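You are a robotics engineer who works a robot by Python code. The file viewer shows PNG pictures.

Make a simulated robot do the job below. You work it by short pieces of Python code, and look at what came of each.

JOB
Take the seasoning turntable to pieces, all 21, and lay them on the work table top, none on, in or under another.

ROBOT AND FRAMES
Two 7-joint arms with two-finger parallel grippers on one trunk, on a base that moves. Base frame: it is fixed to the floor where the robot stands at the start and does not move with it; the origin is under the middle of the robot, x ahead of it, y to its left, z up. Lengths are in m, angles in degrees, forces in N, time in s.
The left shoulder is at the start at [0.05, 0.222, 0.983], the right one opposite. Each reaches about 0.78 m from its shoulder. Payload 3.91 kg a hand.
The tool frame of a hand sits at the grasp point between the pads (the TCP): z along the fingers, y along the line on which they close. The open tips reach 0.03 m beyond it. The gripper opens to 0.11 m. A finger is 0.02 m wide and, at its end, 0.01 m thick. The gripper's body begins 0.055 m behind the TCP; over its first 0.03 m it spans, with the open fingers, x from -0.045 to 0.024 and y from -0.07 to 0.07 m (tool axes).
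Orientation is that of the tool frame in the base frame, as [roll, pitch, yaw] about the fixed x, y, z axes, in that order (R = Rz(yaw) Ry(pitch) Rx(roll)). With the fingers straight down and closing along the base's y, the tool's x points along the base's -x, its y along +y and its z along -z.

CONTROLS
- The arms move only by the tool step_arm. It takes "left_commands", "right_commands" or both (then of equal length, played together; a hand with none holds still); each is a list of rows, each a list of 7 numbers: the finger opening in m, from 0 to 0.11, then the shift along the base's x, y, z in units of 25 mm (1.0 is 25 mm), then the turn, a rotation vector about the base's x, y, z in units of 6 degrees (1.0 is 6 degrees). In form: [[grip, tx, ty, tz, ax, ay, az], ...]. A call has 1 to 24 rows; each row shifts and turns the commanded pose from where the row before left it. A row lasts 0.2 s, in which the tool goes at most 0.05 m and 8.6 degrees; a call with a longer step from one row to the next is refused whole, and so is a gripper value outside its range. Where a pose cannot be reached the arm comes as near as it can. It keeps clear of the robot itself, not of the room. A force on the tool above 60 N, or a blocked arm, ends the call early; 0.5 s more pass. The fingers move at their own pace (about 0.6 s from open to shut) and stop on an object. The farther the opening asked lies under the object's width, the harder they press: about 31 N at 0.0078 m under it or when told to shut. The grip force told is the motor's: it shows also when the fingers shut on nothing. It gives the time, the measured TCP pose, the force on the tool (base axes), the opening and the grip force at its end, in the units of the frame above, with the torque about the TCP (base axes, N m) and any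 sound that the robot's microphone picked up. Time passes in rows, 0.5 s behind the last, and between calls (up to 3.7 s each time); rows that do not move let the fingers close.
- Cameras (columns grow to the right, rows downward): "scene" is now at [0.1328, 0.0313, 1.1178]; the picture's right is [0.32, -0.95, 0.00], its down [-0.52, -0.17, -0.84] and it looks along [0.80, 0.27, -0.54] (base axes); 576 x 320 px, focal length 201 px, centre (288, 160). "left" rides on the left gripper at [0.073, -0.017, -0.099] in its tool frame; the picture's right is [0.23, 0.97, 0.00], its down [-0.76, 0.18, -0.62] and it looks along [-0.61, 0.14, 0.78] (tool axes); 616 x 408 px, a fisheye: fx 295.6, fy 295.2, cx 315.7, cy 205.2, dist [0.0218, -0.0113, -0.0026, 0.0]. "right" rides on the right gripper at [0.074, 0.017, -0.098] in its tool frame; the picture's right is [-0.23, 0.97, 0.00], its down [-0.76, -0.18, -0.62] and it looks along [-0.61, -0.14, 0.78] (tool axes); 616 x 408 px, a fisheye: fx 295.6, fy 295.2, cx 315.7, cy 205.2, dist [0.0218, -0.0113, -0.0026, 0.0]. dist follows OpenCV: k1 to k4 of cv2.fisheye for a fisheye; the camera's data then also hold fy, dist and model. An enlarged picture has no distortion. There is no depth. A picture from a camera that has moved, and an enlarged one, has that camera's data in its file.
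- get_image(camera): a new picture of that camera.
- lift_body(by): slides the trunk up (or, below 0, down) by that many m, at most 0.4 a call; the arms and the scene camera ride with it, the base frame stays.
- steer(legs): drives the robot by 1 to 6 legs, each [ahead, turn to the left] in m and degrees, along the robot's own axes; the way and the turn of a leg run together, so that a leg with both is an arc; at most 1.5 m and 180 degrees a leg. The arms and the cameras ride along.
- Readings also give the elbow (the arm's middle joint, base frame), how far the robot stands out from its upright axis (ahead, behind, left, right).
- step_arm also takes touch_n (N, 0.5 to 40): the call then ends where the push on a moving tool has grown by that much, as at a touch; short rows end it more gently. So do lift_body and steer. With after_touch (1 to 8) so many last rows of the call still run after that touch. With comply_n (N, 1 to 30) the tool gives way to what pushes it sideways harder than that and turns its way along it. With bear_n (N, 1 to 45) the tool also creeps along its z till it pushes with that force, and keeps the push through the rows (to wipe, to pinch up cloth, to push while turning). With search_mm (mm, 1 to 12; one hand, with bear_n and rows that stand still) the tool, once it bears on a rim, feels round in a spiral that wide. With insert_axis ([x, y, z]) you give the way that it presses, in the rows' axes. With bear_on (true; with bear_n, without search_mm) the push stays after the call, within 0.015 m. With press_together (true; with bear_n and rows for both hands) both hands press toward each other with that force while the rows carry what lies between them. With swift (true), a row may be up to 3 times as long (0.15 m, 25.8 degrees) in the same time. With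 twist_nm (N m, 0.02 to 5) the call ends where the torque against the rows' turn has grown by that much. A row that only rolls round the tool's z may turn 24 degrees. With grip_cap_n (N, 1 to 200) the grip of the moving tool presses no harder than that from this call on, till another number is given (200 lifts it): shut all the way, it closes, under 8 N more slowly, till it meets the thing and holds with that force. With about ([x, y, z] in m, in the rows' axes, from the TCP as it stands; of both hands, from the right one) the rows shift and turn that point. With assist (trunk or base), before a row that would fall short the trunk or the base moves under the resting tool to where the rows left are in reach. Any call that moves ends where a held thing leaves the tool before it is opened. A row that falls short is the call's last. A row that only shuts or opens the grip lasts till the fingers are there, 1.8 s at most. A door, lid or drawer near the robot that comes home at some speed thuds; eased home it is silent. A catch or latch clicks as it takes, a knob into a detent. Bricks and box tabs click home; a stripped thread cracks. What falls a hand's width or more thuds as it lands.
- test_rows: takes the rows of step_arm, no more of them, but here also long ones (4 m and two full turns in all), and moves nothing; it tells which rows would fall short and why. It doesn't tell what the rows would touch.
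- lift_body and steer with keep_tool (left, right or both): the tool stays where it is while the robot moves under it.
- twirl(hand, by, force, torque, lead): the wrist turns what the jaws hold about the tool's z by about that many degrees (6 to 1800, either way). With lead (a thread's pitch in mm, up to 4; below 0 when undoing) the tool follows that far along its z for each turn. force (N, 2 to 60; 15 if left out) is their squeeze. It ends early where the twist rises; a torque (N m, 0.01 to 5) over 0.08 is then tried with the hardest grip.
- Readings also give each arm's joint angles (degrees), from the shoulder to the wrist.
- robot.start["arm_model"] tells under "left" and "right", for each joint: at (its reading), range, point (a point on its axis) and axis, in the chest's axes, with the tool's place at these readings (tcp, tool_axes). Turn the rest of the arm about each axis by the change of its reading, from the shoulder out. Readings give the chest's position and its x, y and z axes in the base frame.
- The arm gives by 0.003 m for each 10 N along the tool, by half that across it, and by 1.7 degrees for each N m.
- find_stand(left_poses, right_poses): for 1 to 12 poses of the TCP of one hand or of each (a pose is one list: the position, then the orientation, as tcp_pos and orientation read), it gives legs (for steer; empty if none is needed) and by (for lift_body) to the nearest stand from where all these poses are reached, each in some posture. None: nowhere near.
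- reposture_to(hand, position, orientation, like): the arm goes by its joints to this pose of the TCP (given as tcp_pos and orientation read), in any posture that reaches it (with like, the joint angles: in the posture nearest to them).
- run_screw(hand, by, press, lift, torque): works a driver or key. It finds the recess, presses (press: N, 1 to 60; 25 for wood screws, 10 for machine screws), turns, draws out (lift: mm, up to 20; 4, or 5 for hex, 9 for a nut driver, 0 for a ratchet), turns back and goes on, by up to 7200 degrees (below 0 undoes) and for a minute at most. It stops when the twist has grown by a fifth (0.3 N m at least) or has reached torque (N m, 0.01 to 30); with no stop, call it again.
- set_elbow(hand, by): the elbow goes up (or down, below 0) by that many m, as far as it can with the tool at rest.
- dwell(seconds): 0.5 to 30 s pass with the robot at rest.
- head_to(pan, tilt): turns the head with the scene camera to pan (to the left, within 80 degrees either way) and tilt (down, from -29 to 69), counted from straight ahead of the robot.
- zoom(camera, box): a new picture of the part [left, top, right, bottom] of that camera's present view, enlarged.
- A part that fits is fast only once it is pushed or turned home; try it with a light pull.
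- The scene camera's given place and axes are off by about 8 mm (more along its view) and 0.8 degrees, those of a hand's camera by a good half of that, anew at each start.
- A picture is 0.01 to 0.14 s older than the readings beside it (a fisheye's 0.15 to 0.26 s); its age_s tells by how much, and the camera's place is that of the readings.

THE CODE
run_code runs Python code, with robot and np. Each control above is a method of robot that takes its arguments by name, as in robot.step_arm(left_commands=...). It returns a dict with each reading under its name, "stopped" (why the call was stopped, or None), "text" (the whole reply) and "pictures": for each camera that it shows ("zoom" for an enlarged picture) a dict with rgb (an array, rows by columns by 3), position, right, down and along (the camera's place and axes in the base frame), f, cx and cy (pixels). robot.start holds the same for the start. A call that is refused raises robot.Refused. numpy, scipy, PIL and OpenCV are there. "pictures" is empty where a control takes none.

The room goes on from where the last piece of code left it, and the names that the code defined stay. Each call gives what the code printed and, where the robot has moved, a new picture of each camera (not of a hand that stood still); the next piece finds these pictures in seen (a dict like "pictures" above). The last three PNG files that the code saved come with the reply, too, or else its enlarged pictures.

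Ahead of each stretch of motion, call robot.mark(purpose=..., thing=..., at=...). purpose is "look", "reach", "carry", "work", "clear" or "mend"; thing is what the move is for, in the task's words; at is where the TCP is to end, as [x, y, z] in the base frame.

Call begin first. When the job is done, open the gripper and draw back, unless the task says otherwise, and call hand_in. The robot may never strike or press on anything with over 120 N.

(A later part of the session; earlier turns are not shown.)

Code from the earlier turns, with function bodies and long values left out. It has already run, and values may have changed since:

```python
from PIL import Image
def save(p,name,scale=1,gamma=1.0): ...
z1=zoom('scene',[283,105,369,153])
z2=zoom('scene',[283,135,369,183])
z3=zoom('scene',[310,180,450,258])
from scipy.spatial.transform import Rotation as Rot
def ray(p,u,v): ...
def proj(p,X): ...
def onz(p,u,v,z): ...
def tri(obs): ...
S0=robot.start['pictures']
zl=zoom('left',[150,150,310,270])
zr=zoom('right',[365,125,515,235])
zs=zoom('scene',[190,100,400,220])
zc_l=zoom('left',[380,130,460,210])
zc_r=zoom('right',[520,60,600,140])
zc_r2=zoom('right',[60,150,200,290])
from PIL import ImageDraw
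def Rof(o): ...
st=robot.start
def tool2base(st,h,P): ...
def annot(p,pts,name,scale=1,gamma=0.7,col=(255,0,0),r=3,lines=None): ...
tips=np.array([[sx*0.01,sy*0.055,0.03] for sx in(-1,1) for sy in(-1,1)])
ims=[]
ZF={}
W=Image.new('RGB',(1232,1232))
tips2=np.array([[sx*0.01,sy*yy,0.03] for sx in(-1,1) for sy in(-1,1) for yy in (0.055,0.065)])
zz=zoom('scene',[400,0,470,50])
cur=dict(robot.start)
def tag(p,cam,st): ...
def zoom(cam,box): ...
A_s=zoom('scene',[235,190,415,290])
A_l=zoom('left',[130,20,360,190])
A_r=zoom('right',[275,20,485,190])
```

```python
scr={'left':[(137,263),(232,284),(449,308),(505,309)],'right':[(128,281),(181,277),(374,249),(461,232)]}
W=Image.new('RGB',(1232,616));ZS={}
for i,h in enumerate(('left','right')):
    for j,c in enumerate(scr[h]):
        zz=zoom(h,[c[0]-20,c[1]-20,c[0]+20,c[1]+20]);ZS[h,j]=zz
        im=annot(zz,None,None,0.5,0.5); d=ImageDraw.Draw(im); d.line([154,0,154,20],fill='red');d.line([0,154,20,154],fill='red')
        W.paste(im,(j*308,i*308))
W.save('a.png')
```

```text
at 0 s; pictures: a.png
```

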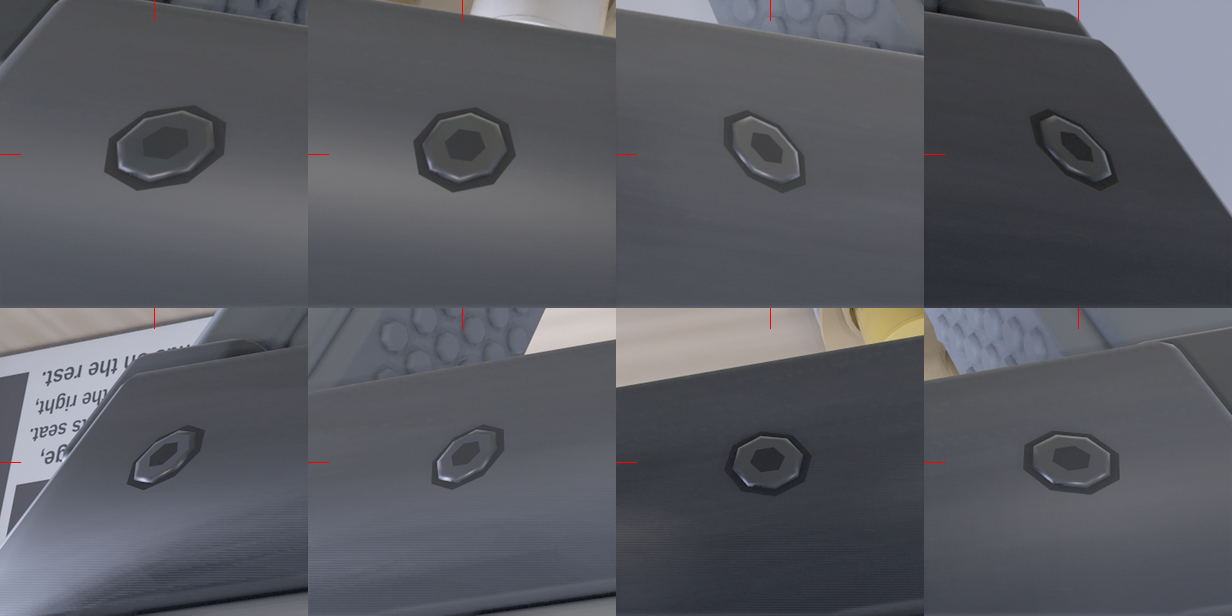

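```python
from scipy.optimize import least_squares
CAL={c:np.zeros(6) for c in('scene','left','right')}
def cor(p,cal=None):
    c=(cal or CAL)[p['cam']];Rm=p['Rm'];Q=Rm@Rot.from_rotvec(c[3:]).as_matrix()@Rm.T
    q=dict(p);q['position']=np.array(p['position'])+Rm@c[:3]
    for k in('right','down','along'): q[k]=Q@np.array(p[k])
    return q
WO=[] # world obs: name, pic, u, v, sigma(px)
HO=[] # hand obs: pic, hand, fn(geom)->tool point, u, v, sigma
def wo(n,p,u,v,s=1,sig=1.5): WO.append((n,p,u/s,v/s,sig))
for n,a,b,c in[('crL',(123,215),(1143,817),(1036,568)),('crR',(409,297),(830,746),(681,652)),('brL',(707,345),(526,719),(387,767)),('brR',(1066,444),(173,645),(86,839))]:
    wo(n,A_s,*a,2,1);wo(n,A_l,*b,2,1);wo(n,A_r,*c,2,1)
wo('FL',zs,133,356,2,1);wo('FL',zc_l,272,322,1,3)
wo('rk',z1,538,338,2,2);wo('rk',zl,268,622,1.5,3)
wo('stool',zs,97,521,2,1);wo('stool',zc_l,387,285,1,4)
# geom: tip half width, tip y offset, tip z, screw x, screw z, y inner, y outer
G0=np.array([0.0097,0.0,0.03,0.016,-0.065,0.03,0.05]);GS=np.array([0.0005,0.0005,0.0007,0.01,0.01,0.01,0.01])
def tipf(sx,sy,w=0.11): return lambda g:np.array([sx*g[0],sy*(w/2+g[1]),g[2]])
def scrf(j): return lambda g:np.array([g[3],[-g[6],-g[5],g[5],g[6]][j],g[4]])
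HO+=[(ZF['left',0],'left',tipf(1,-1),351,194,3),(ZF['left',0],'left',tipf(-1,-1),349,420,4),(ZF['left',1],'left',tipf(1,1),373,210,3),(ZF['left',1],'left',tipf(-1,1),259,407,3),
(ZF['right',0],'right',tipf(1,-1),228,151,3),(ZF['right',0],'right',tipf(-1,-1),333,344,3),(ZF['right',1],'right',tipf(1,1),155,159,3),(ZF['right',1],'right',tipf(-1,1),163,384,4)]
for j,(u,v) in enumerate([(165,143),(465,145),(767,147),(1076,146)]): HO.append((ZS['left',j],'left',scrf(j),(u-308*j)*2,v*2,3))
for j,(u,v) in enumerate([(163,455),(466,454),(768,460),(1071,458)]): HO.append((ZS['right',j],'right',scrf(j),(u-308*j)*2,(v-308)*2,3))
P=ZF['scene']
HO+=[(P,'left',tipf(1,1),386/2,525/2,2),(P,'left',tipf(-1,1),432/2,505/2,2),(P,'left',tipf(1,-1),769/2,571/2,2),(ZF['scene2'],'right',tipf(1,1),545/2,533/2,5)]
for j,(u,v) in zip((3,2,1,0),[(274,110),(353,111),(561,113),(654,114)]): HO.append((P,'left',scrf(j),u/2,v/2,2))
def BA(verbose=True):
    global CAL,WP,GEO
    names=sorted({w[0] for w in WO})
    X0=[tri([(cor(p),u,v) for n,p,u,v,s in WO if n==m])[0] for m in names]
    keys=sorted({(id(p['st']),p['cam']) for p in [w[1] for w in WO]+[h[0] for h in HO]}|{(id(h[0]['st']),h[1]) for h in HO})
    def un(x):
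        cal={c:x[6*i:6*i+6] for i,c in enumerate(('scene','left','right'))}
        g=x[18:25];X=dict(zip(names,x[25:25+3*len(names)].reshape(-1,3)))
        N=dict(zip(keys,x[25+3*len(names):].reshape(-1,6)))
        return cal,g,X,N
    def nz(p,N,cal):
        q=cor(p,cal);n=N[id(p['st']),p['cam']];Q=Rot.from_rotvec(n[3:]).as_matrix()
        c=p.get('tcp',q['position'])
        q['position']=c+Q@(q['position']-c)+n[:3]
        for k in('right','down','along'): q[k]=Q@q[k]
        return q
    def res(x,split=False):
        cal,g,X,N=un(x);r=[];r2=[]
        for n,p,u,v,s in WO: r+=list((proj(nz(p,N,cal),X[n])[0]-[u,v])/s)
        for p,h,f,u,v,s in HO:
            n=N[id(p['st']),h];t=np.array(p['st'][h+'_tcp_pos'])
            Y=t+Rot.from_rotvec(n[3:]).as_matrix()@(tool2base(p['st'],h,f(g))[0]-t)+n[:3]
            r2+=list((proj(nz(p,N,cal),Y)[0]-[u,v])/s)
        if split: return np.array(r).reshape(-1,2),np.array(r2).reshape(-1,2)
        r+=r2
        for c,k in(('scene',1),('left',.6),('right',.6)): r+=list(cal[c][:3]/(0.007*k))+list(cal[c][3:]/(0.012*k))
        r+=list((g-G0)/GS)
        for n in N.values(): r+=list(n[:3]/0.0008)+list(n[3:]/0.0015)
        return np.array(r)
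    x0=np.r_[np.concatenate([CAL[c] for c in('scene','left','right')]),G0,np.ravel(X0),np.zeros(6*len(keys))]
    s=least_squares(res,x0,x_scale=0.001,loss='soft_l1',f_scale=2)
    CAL,GEO,WP,N=un(s.x)
    if verbose:
        sd=np.sqrt(np.diag(np.linalg.inv(s.jac.T@s.jac)))
        for i,c in enumerate(CAL): print(c,CAL[c][:3]*1000,np.degrees(CAL[c][3:]),'sd',(sd[6*i:6*i+3]*1000).round(1),np.degrees(sd[6*i+3:6*i+6]).round(2))
        print(GEO);
        for i,n in enumerate(names): print(n,WP[n],(sd[25+3*i:28+3*i]*1000).round(1))
        a,b=res(s.x,True);print(np.linalg.norm(a,axis=1).round(1));print(np.linalg.norm(b,axis=1).round(1))
BA()
```

```text
scene [ 2.4644 11.3818  2.215 ] [-0.1444 -0.6324 -0.1991] sd [1.5 2.  1.6] [0.3  0.18 0.19]
left [-0.7483 -2.2215 -0.865 ] [-0.0444 -0.0932 -0.3796] sd [0.7 0.3 1. ] [0.07 0.26 0.09]
right [ -0.4014   5.7531 -12.2496] [-0.3961  0.0741 -0.0448] sd [0.7 0.3 1. ] [0.08 0.25 0.09]
[ 0.0097  0.0007  0.0301  0.0235 -0.0637  0.0252  0.046 ]
FL [0.5219 0.4098 0.7594] [2.7 3.  4.2]
brL [ 0.6324 -0.0223  0.4322] [4.4 1.6 7.2]
brR [ 0.6354 -0.2129  0.432 ] [4.4 3.1 7.3]
crL [0.603  0.3425 0.4355] [4.6 3.2 8.4]
crR [0.6047 0.1513 0.4348] [4.2 1.5 7.4]
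rk [0.6317 0.1036 0.8766] [3.3 1.1 2.7]
stool [0.6454 0.6144 0.4568] [ 7.   8.8 11.9]
[0.5 0.5 0.2 0.1 0.3 0.4 0.3 0.5 0.5 0.3 0.4 0.5 0.6 0.4 0.5 0.6 0.1 0.1]
[0.2 1.3 0.7 0.4 0.2 0.2 0.4 1.  0.4 0.3 0.4 0.3 0.5 0.4 0.4 0.6 0.1 0.3 0.5 0.5 0.2 0.2 0.2 0.2]
at 0 s; pictures: none, as the robot has not moved
```

```python
kn={'white':(238,205),'blue':(423,90),'green':(799,124),'yellow':(917,274),'red':(538,338)}
for k,(u,v) in kn.items(): print(k,onz(cor(z1),u/2,v/2,0.8766))
print('table',onz(cor(zs),133/2,356/2,.759),onz(cor(zs),455/2,77/2,.759),onz(cor(zs),1150/2,160/2,.759),onz(cor(zc_r2),233,211,.759))
for h in('left','right'):
    for u in (150,316,480):
        print(h,u,onz(cor(S0[h]),u,0,0.0),onz(cor(S0[h]),u,0,0.3))
print(robot.find_stand(left_poses=[[0.79,0.17,0.88,180,0,180],[0.79,0.05,0.88,180,0,180],[0.79,0.17,0.96,180,0,180],[0.6,0.33,0.8,180,0,180],[0.8,0.33,0.8,180,0,180]],right_poses=[[0.79,0.05,0.88,180,0,180],[0.79,0.05,0.96,180,0,180],[0.7,0.11,0.95,180,0,180],[0.78,-0.4,0.8,180,0,180]])['text'])
```

```text
white [0.6813 0.1809 0.8766]
blue [0.7684 0.1584 0.8766]
green [0.7743 0.0672 0.8766]
yellow [0.691  0.0332 0.8766]
red [0.6328 0.1033 0.8766]
table [0.523  0.4097 0.759 ] [0.9913 0.4106 0.759 ] [ 0.9983 -0.165   0.759 ] [ 0.5292 -0.646   0.759 ]
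left 150 [ 0.3899 -0.4336  0.    ] [ 0.3757 -0.2645  0.3   ]
left 316 [0.3195 0.2003 0.    ] [0.3239 0.2013 0.3   ]
left 480 [0.0968 0.7883 0.    ] [0.1603 0.6334 0.3   ]
right 150 [ 0.0558 -0.6987  0.    ] [ 0.12   -0.5442  0.3   ]
right 316 [ 0.2966 -0.0478  0.    ] [ 0.3023 -0.0514  0.3   ]
right 480 [0.3674 0.6381 0.    ] [0.3559 0.468  0.3   ]
legs: None
by: None
at 0 s; pictures: scene
```

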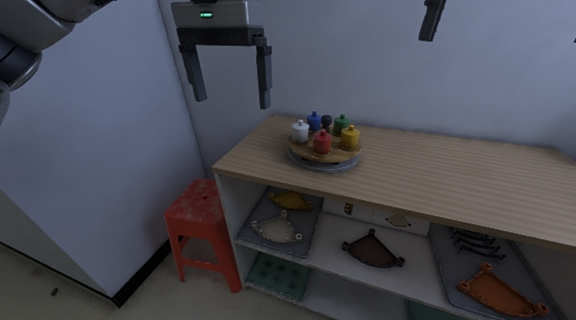

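```python
def fs(**k):
    r=robot.find_stand(**k); return r.get('legs'),r.get('by')
for P in ([[0.63,0.1,0.9,180,0,180]],[[0.71,0.11,0.9,180,0,180]],[[0.74,0.16,0.9,180,0,180]],[[0.77,0.16,0.9,180,0,180]],[[0.77,0.07,0.9,180,0,180]],[[0.8,0.33,0.8,180,0,180]],[[0.8,0.16,0.8,180,-15,180]],[[0.8,0.16,0.8,180,15,180]]):
    print(P,fs(left_poses=P))
for P in ([[0.63,0.1,0.9,180,0,180]],[[0.71,0.11,0.9,180,0,180]],[[0.77,0.07,0.9,180,0,180]]):
    print('R',P,fs(right_poses=P))
print(Rof([180,15,180]))
```

```text
[[0.63, 0.1, 0.9, 180, 0, 180]] ([[0.15, 0.0]], 0.0)
[[0.71, 0.11, 0.9, 180, 0, 180]] ([[0.0, -26.6], [0.1677, 0.0], [0.0, 11.6]], 0.0)
[[0.74, 0.16, 0.9, 180, 0, 180]] ([[0.15, 0.0], [0.0, -30.0]], 0.0)
[[0.77, 0.16, 0.9, 180, 0, 180]] ([[0.15, 0.0], [0.0, -30.0]], 0.1)
[[0.77, 0.07, 0.9, 180, 0, 180]] ([[0.0, -26.6], [0.1677, 0.0], [0.0, -3.4]], 0.1)
[[0.8, 0.33, 0.8, 180, 0, 180]] ([[0.0, 26.6], [0.1677, 0.0], [0.0, -86.6]], 0.0)
[[0.8, 0.16, 0.8, 180, -15, 180]] ([[0.0, 26.6], [0.1677, 0.0], [0.0, -86.6]], 0.0)
[[0.8, 0.16, 0.8, 180, 15, 180]] ([[0.15, 0.0], [0.0, -30.0]], 0.0)
R [[0.63, 0.1, 0.9, 180, 0, 180]] ([[0.0, 45.0], [0.2121, 0.0], [0.0, -45.0]], 0.1)
R [[0.71, 0.11, 0.9, 180, 0, 180]] ([[0.0, 26.6], [0.1677, 0.0], [0.0, 3.4]], 0.0)
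R [[0.77, 0.07, 0.9, 180, 0, 180]] ([[0.0, 45.0], [0.2121, 0.0], [0.0, -15.0]], 0.1)
[[-0.9659  0.      0.2588]
 [ 0.      1.      0.    ]
 [-0.2588  0.     -0.9659]]
at 0 s; pictures: scene
```

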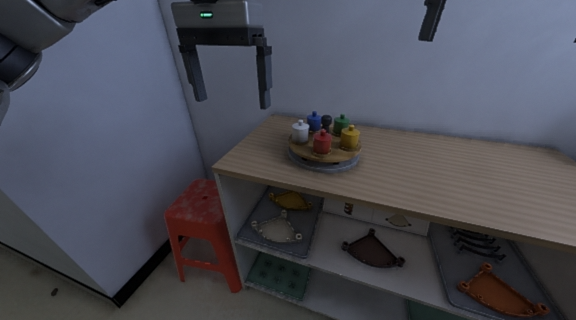

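```python
def upd(r):
    global cur
    cur=dict(r); 
    for k,p in r.get('pictures',{}).items():
        if k in('scene','left','right'): tag(p,k,cur)
    return r
def snap(cam):
    r=robot.get_image(camera=cam); return tag(r['pictures'][cam],cam,cur)
robot.mark(purpose='look',thing='work table top',at=list(cur['left_tcp_pos']))
r=upd(robot.head_to(pan=0,tilt=50)); print(r['text'])
S1=snap('scene'); save(S1,'a.png',2,0.7)
```

```text
t: 1.2
left_tcp_pos: [0.4096, 0.2242, 1.0337]
left_orientation: [180.0, -0.1, -179.9]
left_contact_force: [0.5, 0.1, 0.0]
left_ft_torque: [-0.02, -0.04, 0.02]
left_gripper_width: 0.11
left_grasp_force: 0.1
left_joint angles: [119.2, 45.6, -83.5, 93.2, -66.2, 115.2, -125.8]
left_elbow: [0.243, 0.4193, 1.092]
right_tcp_pos: [0.3935, -0.0854, 1.1268]
right_orientation: [179.9, 0.0, 180.0]
right_contact_force: [-0.9, -0.6, -0.3]
right_ft_torque: [-0.01, -0.02, -0.01]
right_gripper_width: 0.1101
right_grasp_force: 0.0
right_joint angles: [134.0, 19.2, -89.9, 71.6, -52.6, 115.2, -118.9]
right_elbow: [0.2574, -0.3022, 1.1841]
trunk travel left (down, up): [-0.225, 0.257]
robot x, y, heading: [0.0007, 0.0017, 0.5]
stands out: [0.456, 0.293, 0.487, 0.363]
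chest position: [-0.0009, 0.0002, 0.9846]
chest axes: [[1.0, 0.0, 0.0], [0.0, 1.0, 0.0], [0.0, 0.0, 1.0]]
head pan, tilt: [-0.1, 49.9]
at 1 s; pictures: scene, a.png
```

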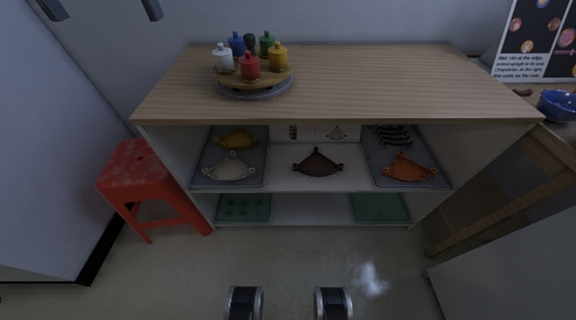

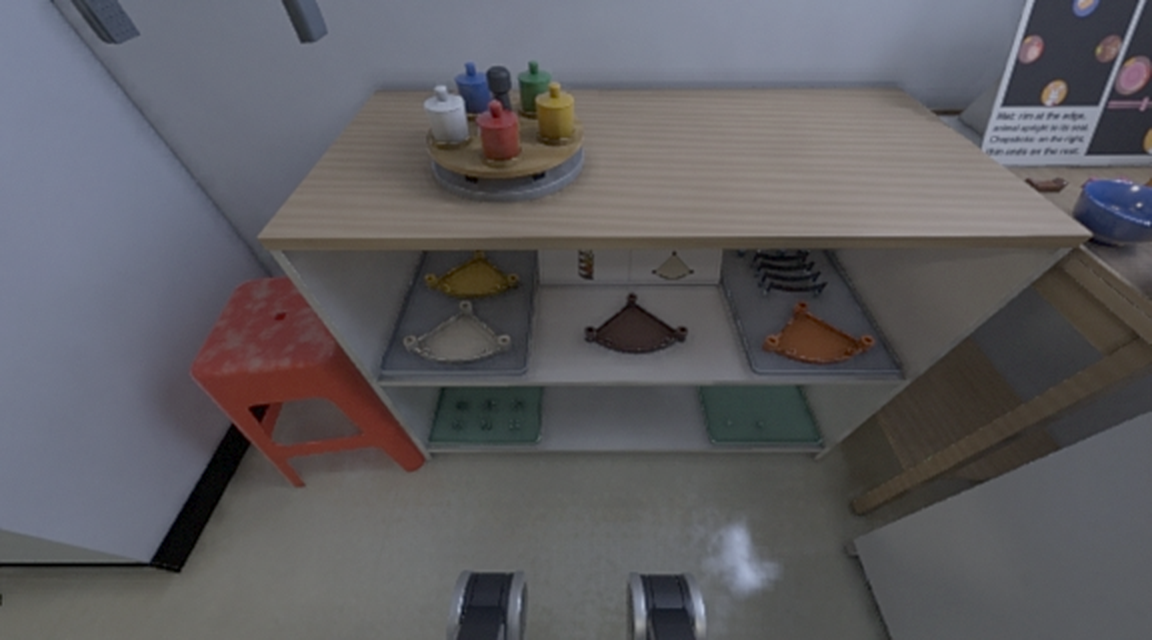

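```python
c=cor(S1)
print('wheel front',[onz(c,490/2,573/2,z) for z in (0,0.08,0.12,0.16)])
print('cabinet foot',onz(c,427/2,459/2,0),onz(c,818/2,459/2,0))
print('table',[onz(c,u/2,v/2,0.759) for u,v in[(259,238),(1092,235),(380,90),(900,88)]])
print('right thing',onz(c,853/2,541/2,0),onz(c,853/2,541/2,0.4),onz(c,855/2,510/2,0))
AM=robot.start['arm_model']
def fk(h,q):
    m=AM[h];R=np.eye(3);t=np.zeros(3);pts=[]
    for a,p,q0,qq in zip(m['axis'],m['point'],m['at'],q):
        a=np.array(a);a=a/np.linalg.norm(a);p=np.array(p);Rj=Rot.from_rotvec(a*np.radians(qq-q0)).as_matrix()
        pts.append(R@p+t)
        t=t+R@(p-Rj@p);R=R@Rj
    return R@np.array(m['tcp'])+t,R@np.array(m['tool_axes']).T,np.array(pts)
for e in (2,10,20,30,40,60):
    q=list(AM['left']['at']);q[3]=e;_,_,P=fk('left',q);print(e,np.linalg.norm(P[5]-P[1]))
B_s=zoom('scene',[190,135,360,195]); save(B_s,'a.png',2,0.6)
B_t=zoom('scene',[203,26,303,103]); save(B_t,'b.png',2,0.6)
B_u=zoom('scene',[0,0,176,135]); save(B_u,'c.png',2,0.6)
```

```text
wheel front [array([0.2628, 0.2033, 0.    ]), array([0.252 , 0.1881, 0.08  ]), array([0.2466, 0.1805, 0.12  ]), array([0.2412, 0.1729, 0.16  ])]
cabinet foot [0.5269 0.4143 0.    ] [ 0.5335 -0.6487  0.    ]
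table [array([0.522 , 0.4067, 0.759 ]), array([ 0.5287, -0.6459,  0.759 ]), array([0.9944, 0.4045, 0.759 ]), array([ 0.9957, -0.6423,  0.759 ])]
right thing [ 0.3349 -0.6574  0.    ] [ 0.2542 -0.4153  0.4   ] [ 0.4046 -0.6924  0.    ]
2 0.5861906398067461
10 0.5868467230255547
20 0.5836482992057026
30 0.5760091689069515
40 0.5639875195461214
60 0.5271956605326594
at 1 s; pictures: a.png, b.png, c.png
```

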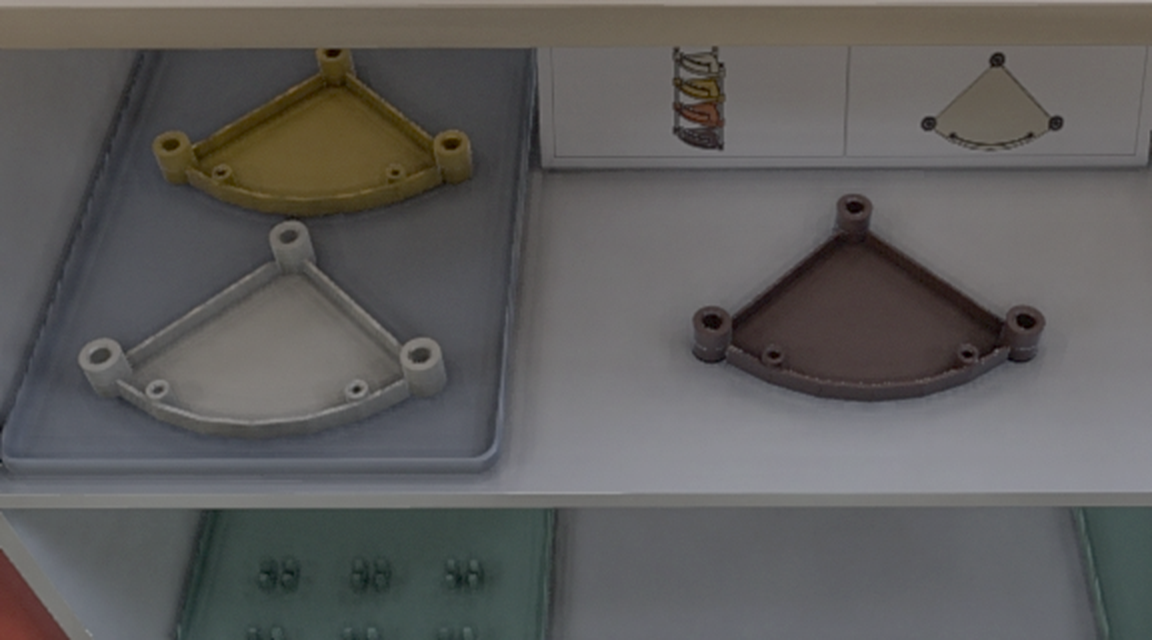

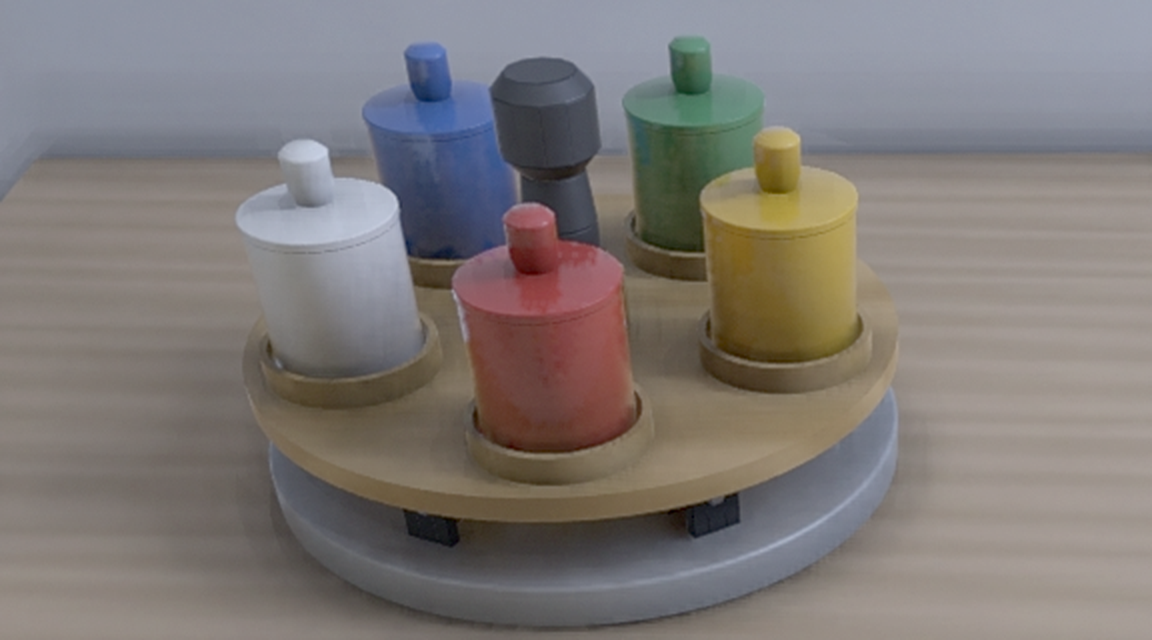

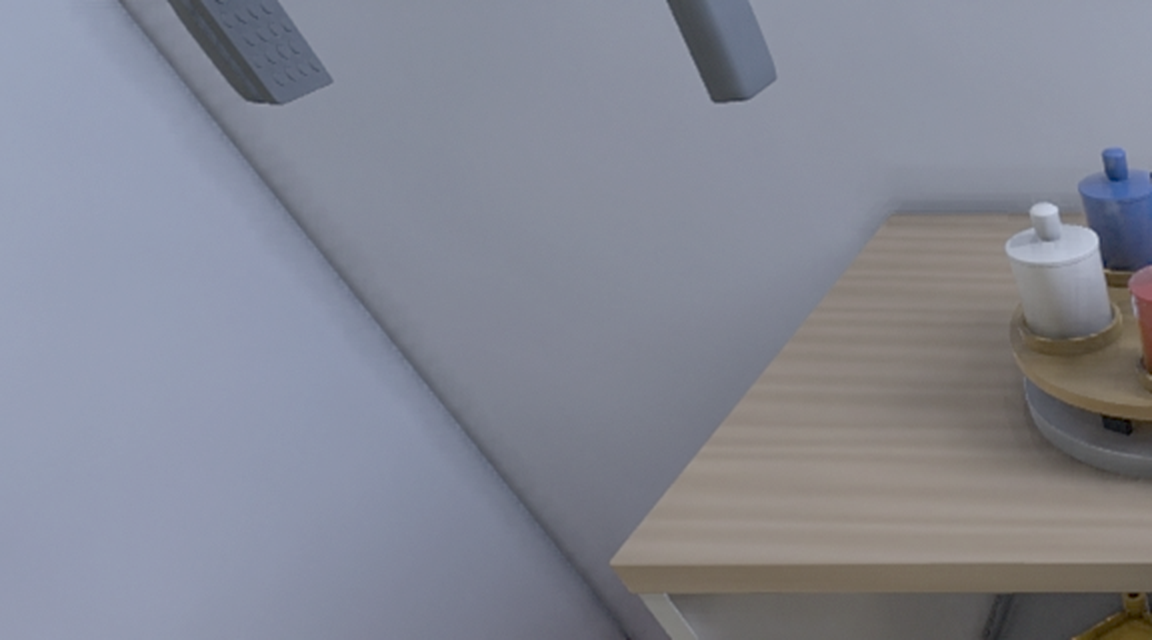

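```python
for n,a in[('crL',(102,355)),('crR',(421,355)),('brL',(712,320)),('brR',(1025,319))]: wo(n,B_s,*a,2,1)
wo('FL',B_u,612,564,2,1);wo('rk',B_t,529,215,2,2)
HO+=[(B_u,'left',tipf(1,1),279/2,105/2,2),(B_u,'left',tipf(-1,1),333/2,81/2,2),(B_u,'left',tipf(1,-1),713/2,102/2,2)]
BA()
robot.mark(purpose='reach',thing='seasoning turntable',at=[0.63,0.28,1.03])
r=upd(robot.steer(legs=[[0.114,30],[0.114,-30]])); print(r['text'])
```

```text
scene [ 2.4632 11.6098  1.9934] [-0.1603 -0.6669 -0.2471] sd [1.3 1.6 1.3] [0.24 0.15 0.16]
left [-0.6301 -2.2593 -0.8985] [-0.0486 -0.121  -0.3839] sd [0.6 0.3 1. ] [0.07 0.24 0.09]
right [ -0.2861   5.8088 -12.2971] [-0.3849  0.0503 -0.036 ] sd [0.7 0.3 1. ] [0.07 0.23 0.09]
[ 0.0097  0.0008  0.0302  0.0235 -0.0637  0.0253  0.0461]
FL [0.5229 0.4107 0.7576] [2.4 2.5 3. ]
brL [ 0.6328 -0.0225  0.432 ] [4.2 1.5 6.2]
brR [ 0.636  -0.2134  0.4311] [4.3 2.8 6.4]
crL [0.6039 0.3429 0.4335] [4.4 2.9 6.9]
crR [0.6055 0.1514 0.4331] [4.1 1.4 6.3]
rk [0.6323 0.1035 0.876 ] [3.  1.  2.2]
stool [0.6468 0.6161 0.4541] [ 6.8  8.3 10.9]
[0.6 0.5 0.4 0.1 0.4 0.3 0.2 0.6 0.5 0.4 0.4 0.4 0.5 0.5 0.5 0.5 0.1 0.1 0.3 0.3 0.5 0.2 0.3 0.2]
[0.2 1.3 0.6 0.4 0.2 0.2 0.4 1.1 0.4 0.2 0.4 0.3 0.5 0.4 0.5 0.6 0.2 0.4 0.5 0.4 0.2 0.2 0.2 0.2 0.3 0.2 0.5]
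t: 4.9
left_tcp_pos: [0.6281, 0.2833, 1.0332]
left_orientation: [-180.0, 0.1, -179.8]
left_contact_force: [0.3, 0.4, 0.1]
left_ft_torque: [0.01, -0.01, 0.02]
left_gripper_width: 0.11
left_grasp_force: 0.1
left_joint angles: [119.1, 45.6, -83.4, 93.1, -66.3, 115.2, -125.9]
left_elbow: [0.4613, 0.48, 1.0914]
right_tcp_pos: [0.6143, -0.0246, 1.1273]
right_orientation: [-180.0, 0.0, -179.8]
right_contact_force: [-0.1, 0.2, -0.6]
right_ft_torque: [-0.02, 0.01, 0.02]
right_gripper_width: 0.1101
right_grasp_force: 0.1
right_joint angles: [133.9, 19.2, -89.8, 71.6, -52.7, 115.2, -118.9]
right_elbow: [0.475, -0.2398, 1.1829]
trunk travel left (down, up): [-0.225, 0.257]
robot x, y, heading: [0.2177, 0.0548, 0.2]
stands out: [0.456, 0.293, 0.487, 0.363]
chest position: [0.2183, 0.06, 0.9825]
chest axes: [[1.0, 0.0025, 0.0], [-0.0025, 1.0, 0.0], [0.0, 0.0, 1.0]]
head pan, tilt: [-0.1, 49.9]
at 5 s; pictures: scene, right, left
```

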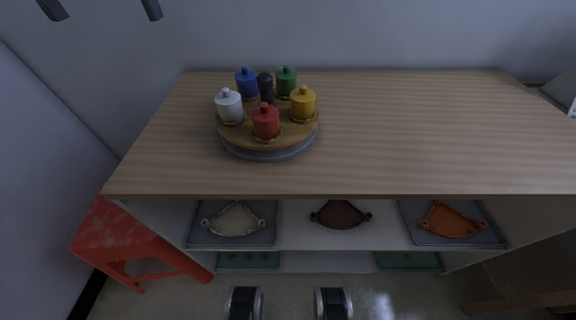

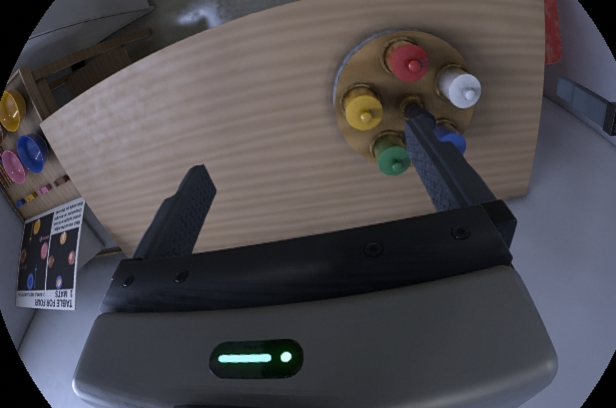

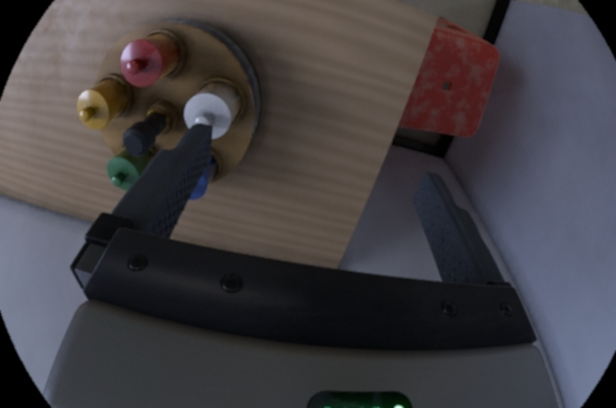

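```python
C_s=zoom('scene',[180,62,356,162]); save(C_s,'a.png',2.5,0.65)
C_l=zoom('left',[70,10,270,205]); save(C_l,'b.png',2,0.65)
C_r=zoom('right',[325,20,490,185]); save(C_r,'c.png',2,0.65)
C_s1=zoom('scene',[208,62,304,115]);C_s2=zoom('scene',[208,105,304,160]);C_s3=zoom('scene',[240,62,336,115]);C_s4=zoom('scene',[240,105,336,160])
```

```text
at 5 s; pictures: a.png, b.png, c.png
```

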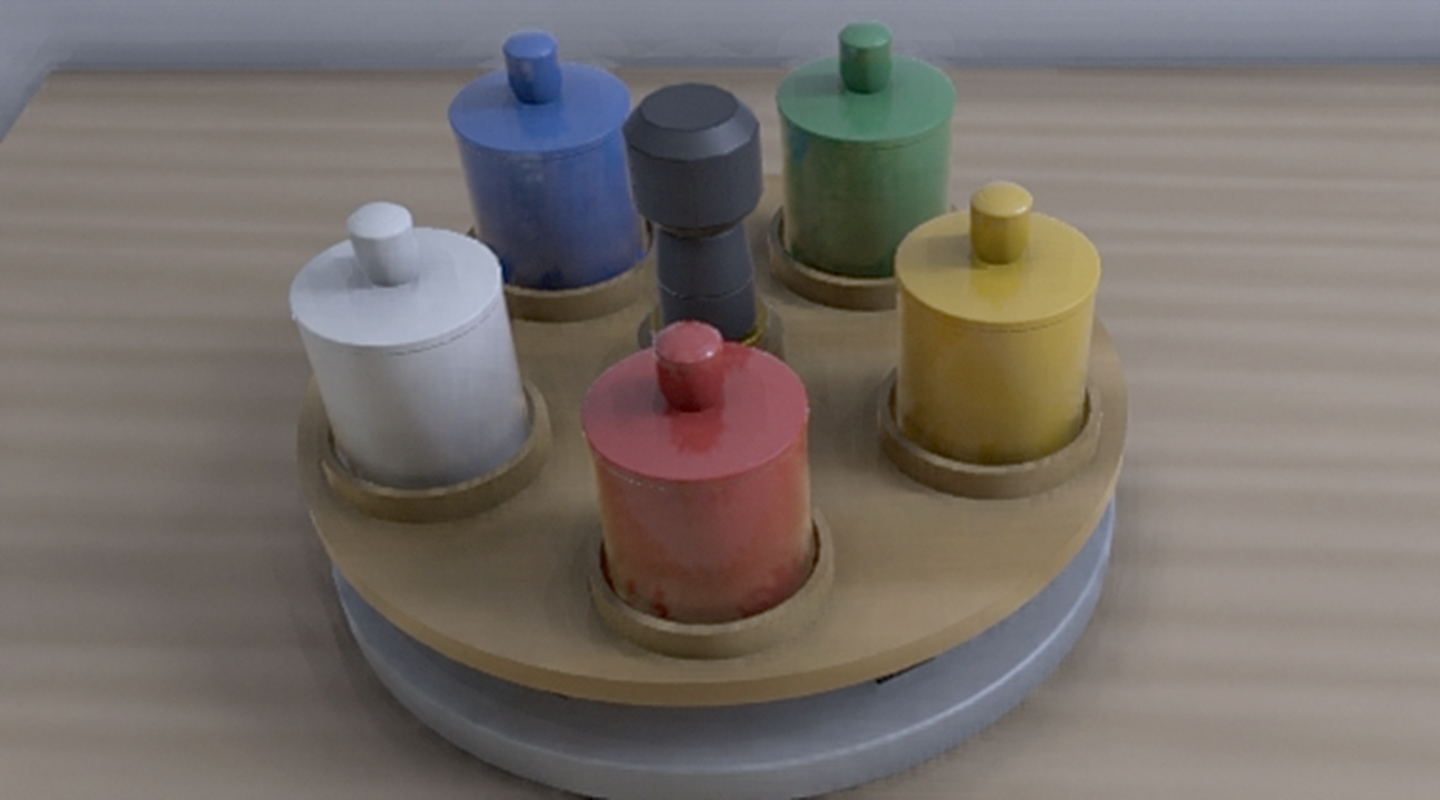

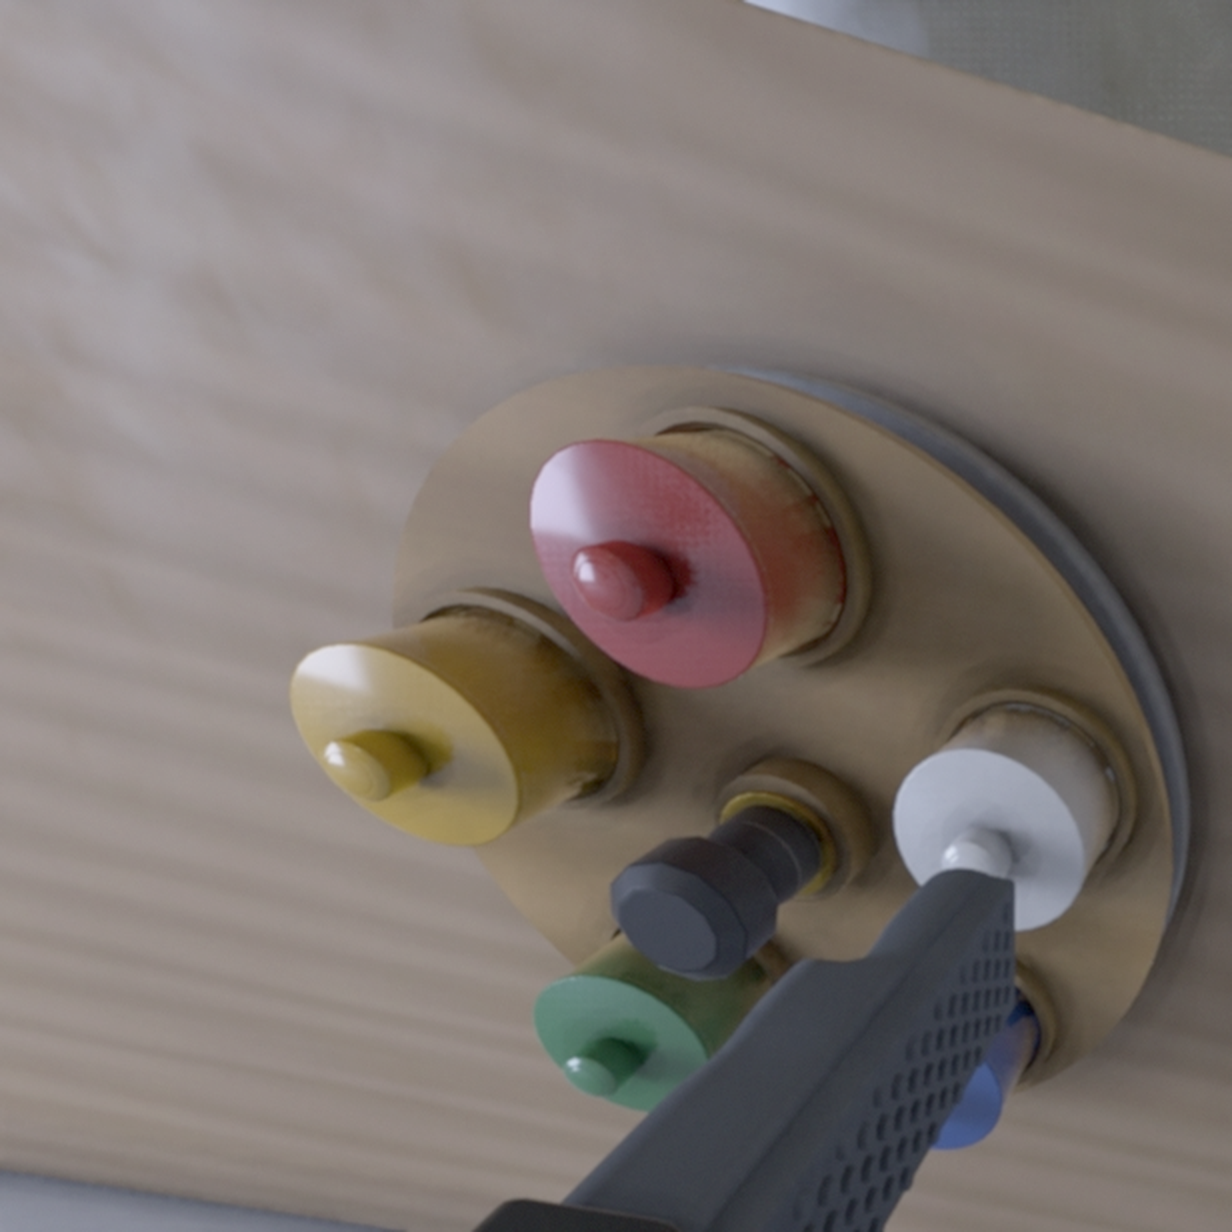

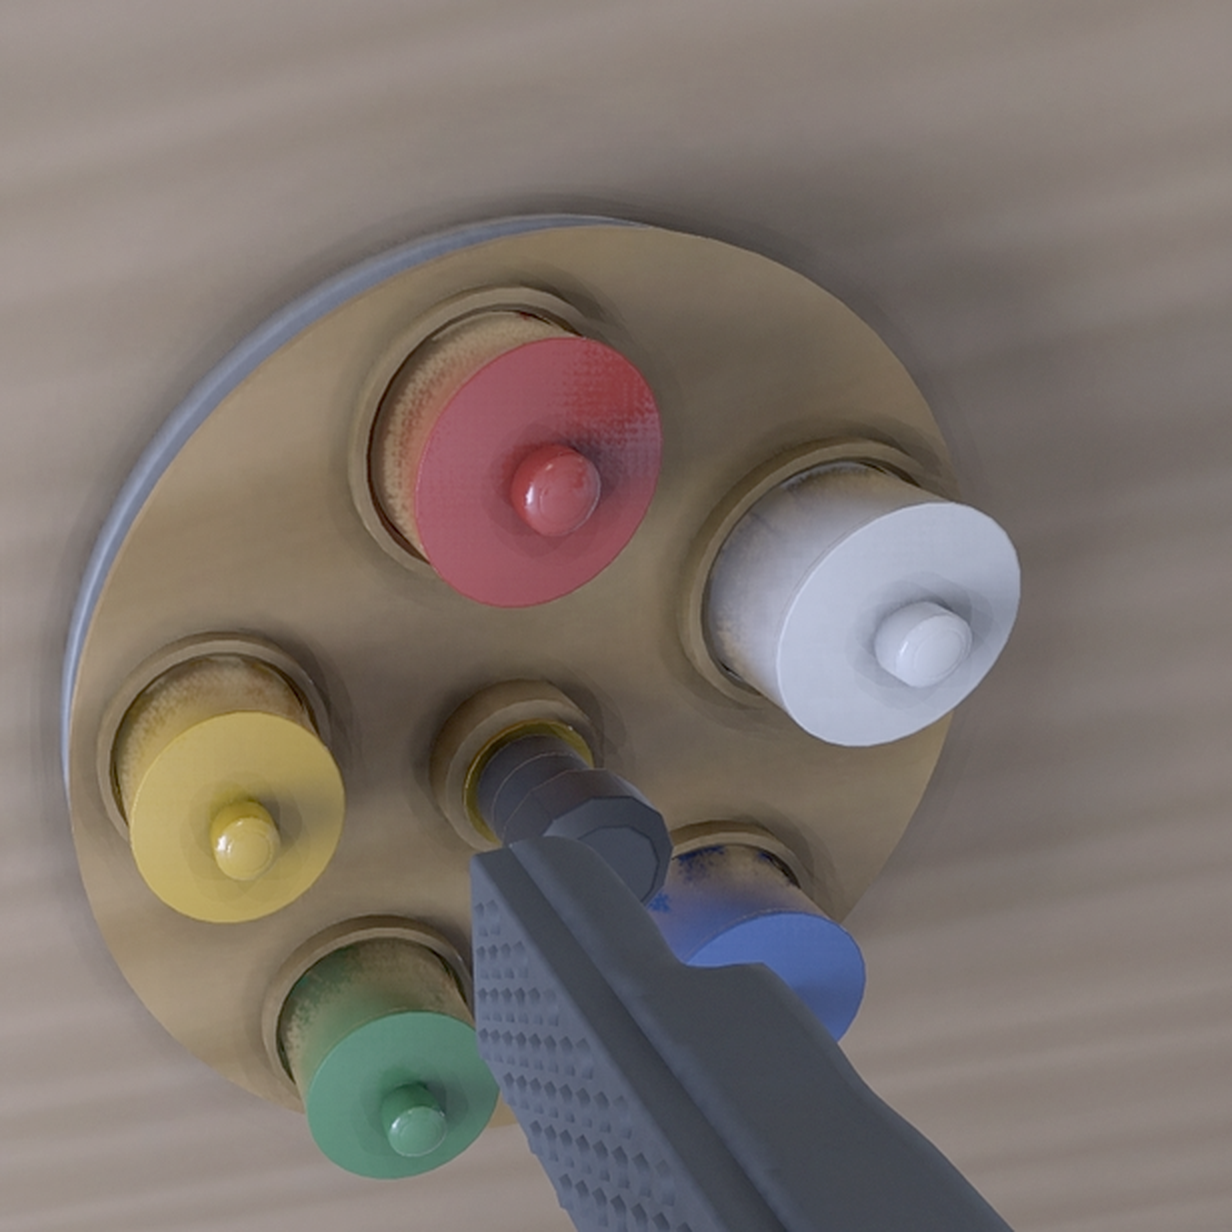

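```python
for n,a in[('wk',(379,217)),('rk',(689,339)),('yk',(1001,197)),('gk',(866,33)),('bk',(529,44)),('cap',(693,106))]: wo(n,C_s,*a,2.5,1)
for n,a in[('rk',(603,586)),('yk',(352,772)),('gk',(587,1077)),('cap',(668,927))]: wo(n,C_l,*a,2,2)
for n,a in[('rk',(564,497)),('wk',(934,648)),('yk',(246,848)),('gk',(418,1130))]: wo(n,C_r,*a,2,2)
for n,a in[('wk',(304,150)),('yk',(777,136)),('gk',(689,43)),('bk',(425,50)),('cap',(540,71))]: wo(n,B_t,*a,2,1.5)
wo('cap',z1,584,147,2,1)
wo('BL',B_u,889,214,2,1);wo('BL',C_s,50,70,2.5,1);wo('BL',zs,455,77,2,1)
D_s=zoom('scene',[90,150,290,260]); save(D_s,'a.png',2,0.65)
D_l=zoom('left',[300,160,480,300]); save(D_l,'b.png',1,0.65)
D_r=zoom('right',[470,140,570,240]); save(D_r,'c.png',1,0.65)
BA()
```

```text
scene [ 1.8386 12.0537  2.228 ] [-0.0054 -0.5929 -0.2552] sd [1.2 1.3 1.2] [0.19 0.13 0.14]
left [-0.5086 -2.222  -0.5268] [-0.0496 -0.2477 -0.386 ] sd [0.6 0.3 0.9] [0.07 0.21 0.09]
right [ -0.1643   5.7812 -11.9137] [-0.3723 -0.0563 -0.0305] sd [0.6 0.3 0.9] [0.07 0.19 0.09]
[ 0.0097  0.0007  0.0301  0.0237 -0.0635  0.0252  0.046 ]
BL [0.99   0.4123 0.762 ] [15.9  8.2  7.2]
FL [0.5236 0.4104 0.7583] [2.3 2.3 2.8]
bk [0.771  0.1592 0.8763] [7.8 2.1 3.7]
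brL [ 0.6345 -0.0227  0.4329] [3.8 1.4 5.5]
brR [ 0.6378 -0.2136  0.4318] [3.9 2.5 5.6]
cap [0.7114 0.1088 0.8891] [1.6 0.7 1.6]
crL [0.6055 0.3425 0.4346] [4.  2.6 6.3]
crR [0.6071 0.1512 0.434 ] [3.7 1.3 5.7]
gk [0.7781 0.0675 0.8762] [1.8 0.9 1.9]
rk [0.6343 0.1036 0.8763] [1.1 0.6 1.4]
stool [0.6477 0.6146 0.4567] [ 6.6  7.7 10.3]
wk [0.6822 0.1812 0.8768] [1.7 1.  1.7]
yk [0.6931 0.0332 0.8762] [1.3 0.8 1.6]
[0.5 0.4 0.3 0.2 0.4 0.4 0.2 0.6 0.4 0.4 0.5 0.5 0.7 0.6 0.4 1.  0.  0.  0.4 0.3 0.5 0.1 0.4 0.1 0.3 0.2 0.5 0.2 0.2 1.1 0.4 0.2 0.3 0.4 0.8 0.1 0.3
 0.4 0.5 0.3 0.2 0.3 0.1 0.6 0.8 0.3 1.4]
[0.3 1.2 0.6 0.4 0.2 0.3 0.4 1.  0.4 0.2 0.4 0.2 0.5 0.5 0.5 0.6 0.3 0.4 0.7 0.4 0.3 0.3 0.2 0.3 0.4 0.2 0.4]
at 5 s; pictures: a.png, b.png, c.png
```

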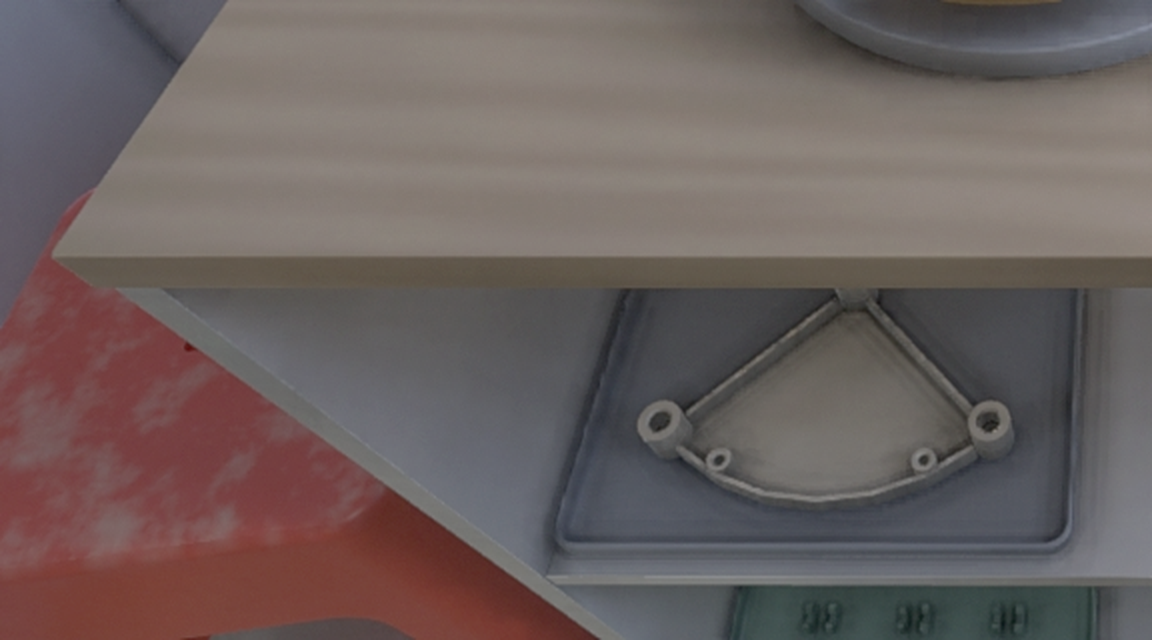

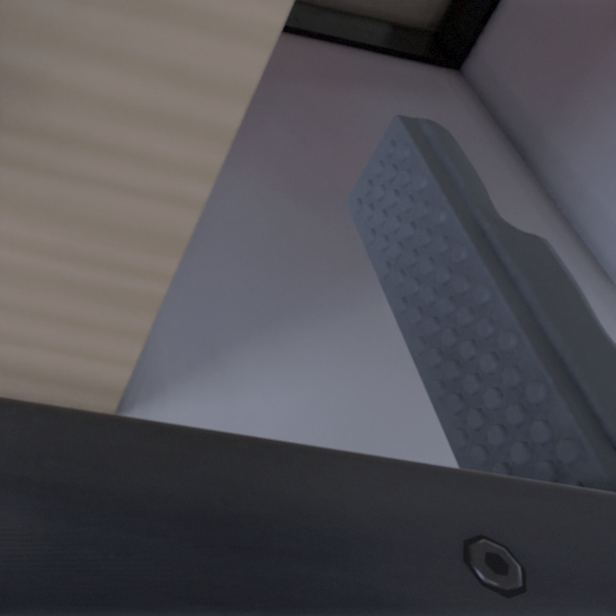

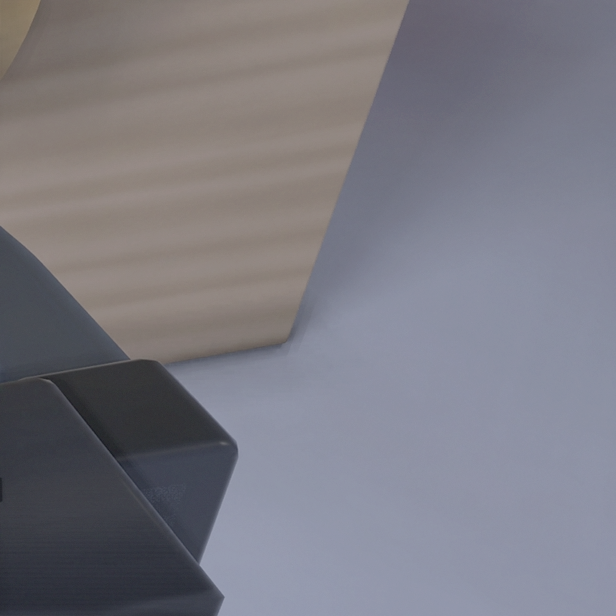

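```python
wo('FL',D_s,53,255,2,1);wo('crL',D_s,661,420,2,1);wo('crR',D_s,991,420,2,1);wo('BL',D_r,288,342,1,2)
BA()
def circ(x,y,z,r,n=72): 
    a=np.linspace(0,2*np.pi,n+1);return np.c_[x+r*np.cos(a),y+r*np.sin(a),np.full(n+1,z)]
def fitcirc(obs,x0,fix=None):
    # obs: (pic,scale,[(u,v),...]); circle horizontal
    x0=np.array(x0,float);free=[i for i in range(4) if not(fix and i in fix)]
    def res(x):
        y=x0.copy();y[free]=x;r=[]
        for p,s,L in obs:
            c=cor(p)
            for u,v in L:
                X=onz(c,u/s,v/s,y[2]);r.append(np.hypot(X[0]-y[0],X[1]-y[1])-y[3])
        return np.array(r)*1000
    s=least_squares(res,x0[free],x_scale=0.001);y=x0.copy();y[free]=s.x
    return y,round(float(np.sqrt(np.mean(s.fun**2))),2)
print('red lid',fitcirc([(C_s,2.5,[(583,410),(808,408),(697,478),(620,464),(775,462)]),(C_l,2,[(531,520),(600,440),(766,612),(695,686),(727,512)]),(C_r,2,[(416,493),(512,606),(661,440),(568,338)])],[.634,.104,.858,.025]))
print('yellow lid',fitcirc([(C_s,2.5,[(895,265),(1100,266),(1000,323)]),(C_l,2,[(291,697),(340,645),(518,793),(465,844)]),(C_r,2,[(131,830),(222,921),(344,797),(255,712)])],[.693,.033,.858,.025]))
print('white lid',fitcirc([(C_s,2.5,[(291,295),(502,275),(380,346)]),(C_l,2,[(894,822),(967,749),(1085,858)]),(C_r,2,[(777,665),(865,745),(1020,577),(940,503)])],[.682,.181,.858,.025]))
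print('platter',fitcirc([(C_s,2.5,[(298,430),(1127,400),(715,683),(480,636),(950,628)]),(C_l,2,[(393,600),(650,365),(470,425),(1172,860),(1120,1015),(520,910)]),(C_r,2,[(70,790),(140,1010),(750,253),(880,345),(900,835),(250,370)])],[.711,.109,.80,.115]))
print('base bottom',fitcirc([(D_s,2,[(1010,78),(870,50),(1140,62)]),(z2,2,[(610,512),(300,466),(900,440),(100,310)])],[.711,.109,.758,.115],fix=[0,1]))
print('hub top',fitcirc([(C_l,2,[(716,818),(765,781),(847,852),(820,800)]),(C_r,2,[(447,785),(535,700),(480,720)])],[.711,.109,.815,.018],fix=[0,1]))
print('washer',fitcirc([(C_l,2,[(720,820),(757,793),(836,856),(812,812)]),(C_r,2,[(463,795),(545,721),(490,742),(590,755)])],[.711,.109,.815,.015],fix=[0,1]))
```

```text
scene [ 1.8105 12.076   2.3277] [ 0.0043 -0.6009 -0.2305] sd [1.  1.2 1.1] [0.18 0.12 0.12]
left [-0.531  -2.2338 -0.5149] [-0.052  -0.2455 -0.3925] sd [0.6 0.2 0.9] [0.06 0.19 0.08]
right [ -0.19     5.7938 -11.9036] [-0.3689 -0.0522 -0.0249] sd [0.6 0.3 0.9] [0.07 0.18 0.08]
[ 0.0097  0.0007  0.0301  0.0236 -0.0635  0.0252  0.046 ]
BL [0.9977 0.4161 0.759 ] [4.5 3.  3.3]
FL [0.523  0.4099 0.7592] [1.8 1.8 2.1]
bk [0.7713 0.1592 0.8763] [7.8 2.  3.6]
brL [ 0.6344 -0.0226  0.433 ] [3.2 1.2 4.4]
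brR [ 0.6378 -0.2135  0.4318] [3.3 2.1 4.6]
cap [0.7114 0.1088 0.8892] [1.6 0.7 1.5]
crL [0.6055 0.3424 0.4348] [3.1 2.1 4.6]
crR [0.6072 0.1511 0.4341] [3.  1.2 4.3]
gk [0.7781 0.0675 0.8762] [1.7 0.9 1.8]
rk [0.6343 0.1036 0.8764] [1.1 0.6 1.4]
stool [0.6472 0.6141 0.4576] [5.8 6.7 9. ]
wk [0.6822 0.1811 0.8769] [1.6 0.9 1.6]
yk [0.6931 0.0333 0.8762] [1.3 0.8 1.6]
[0.6 0.3 0.3 0.2 0.3 0.5 0.2 0.6 0.5 0.4 0.5 0.5 0.7 0.4 0.4 1.  0.  0.  0.3 0.4 0.5 0.1 0.7 0.1 0.3 0.2 0.5 0.2 0.2 1.1 0.4 0.2 0.3 0.4 0.7 0.1 0.4
 0.3 0.4 0.3 0.2 0.3 0.1 0.6 0.7 0.1 1.6 0.3 0.1 0.4 0.2]
[0.3 1.2 0.6 0.4 0.2 0.3 0.4 1.  0.4 0.2 0.4 0.2 0.5 0.5 0.5 0.6 0.3 0.4 0.7 0.4 0.3 0.3 0.2 0.3 0.4 0.2 0.5]
red lid (array([0.6343, 0.1035, 0.8581, 0.0254]), 0.66)
yellow lid (array([0.6934, 0.0333, 0.8583, 0.0254]), 0.55)
white lid (array([0.6833, 0.1816, 0.8585, 0.0257]), 0.57)
platter (array([0.7131, 0.1087, 0.8073, 0.1155]), 1.09)
base bottom (array([0.711 , 0.109 , 0.7587, 0.1126]), 1.6)
hub top (array([0.711 , 0.109 , 0.8266, 0.0185]), 0.71)
washer (array([0.711 , 0.109 , 0.8304, 0.0156]), 1.1)
at 5 s; pictures: none, as the robot has not moved
```

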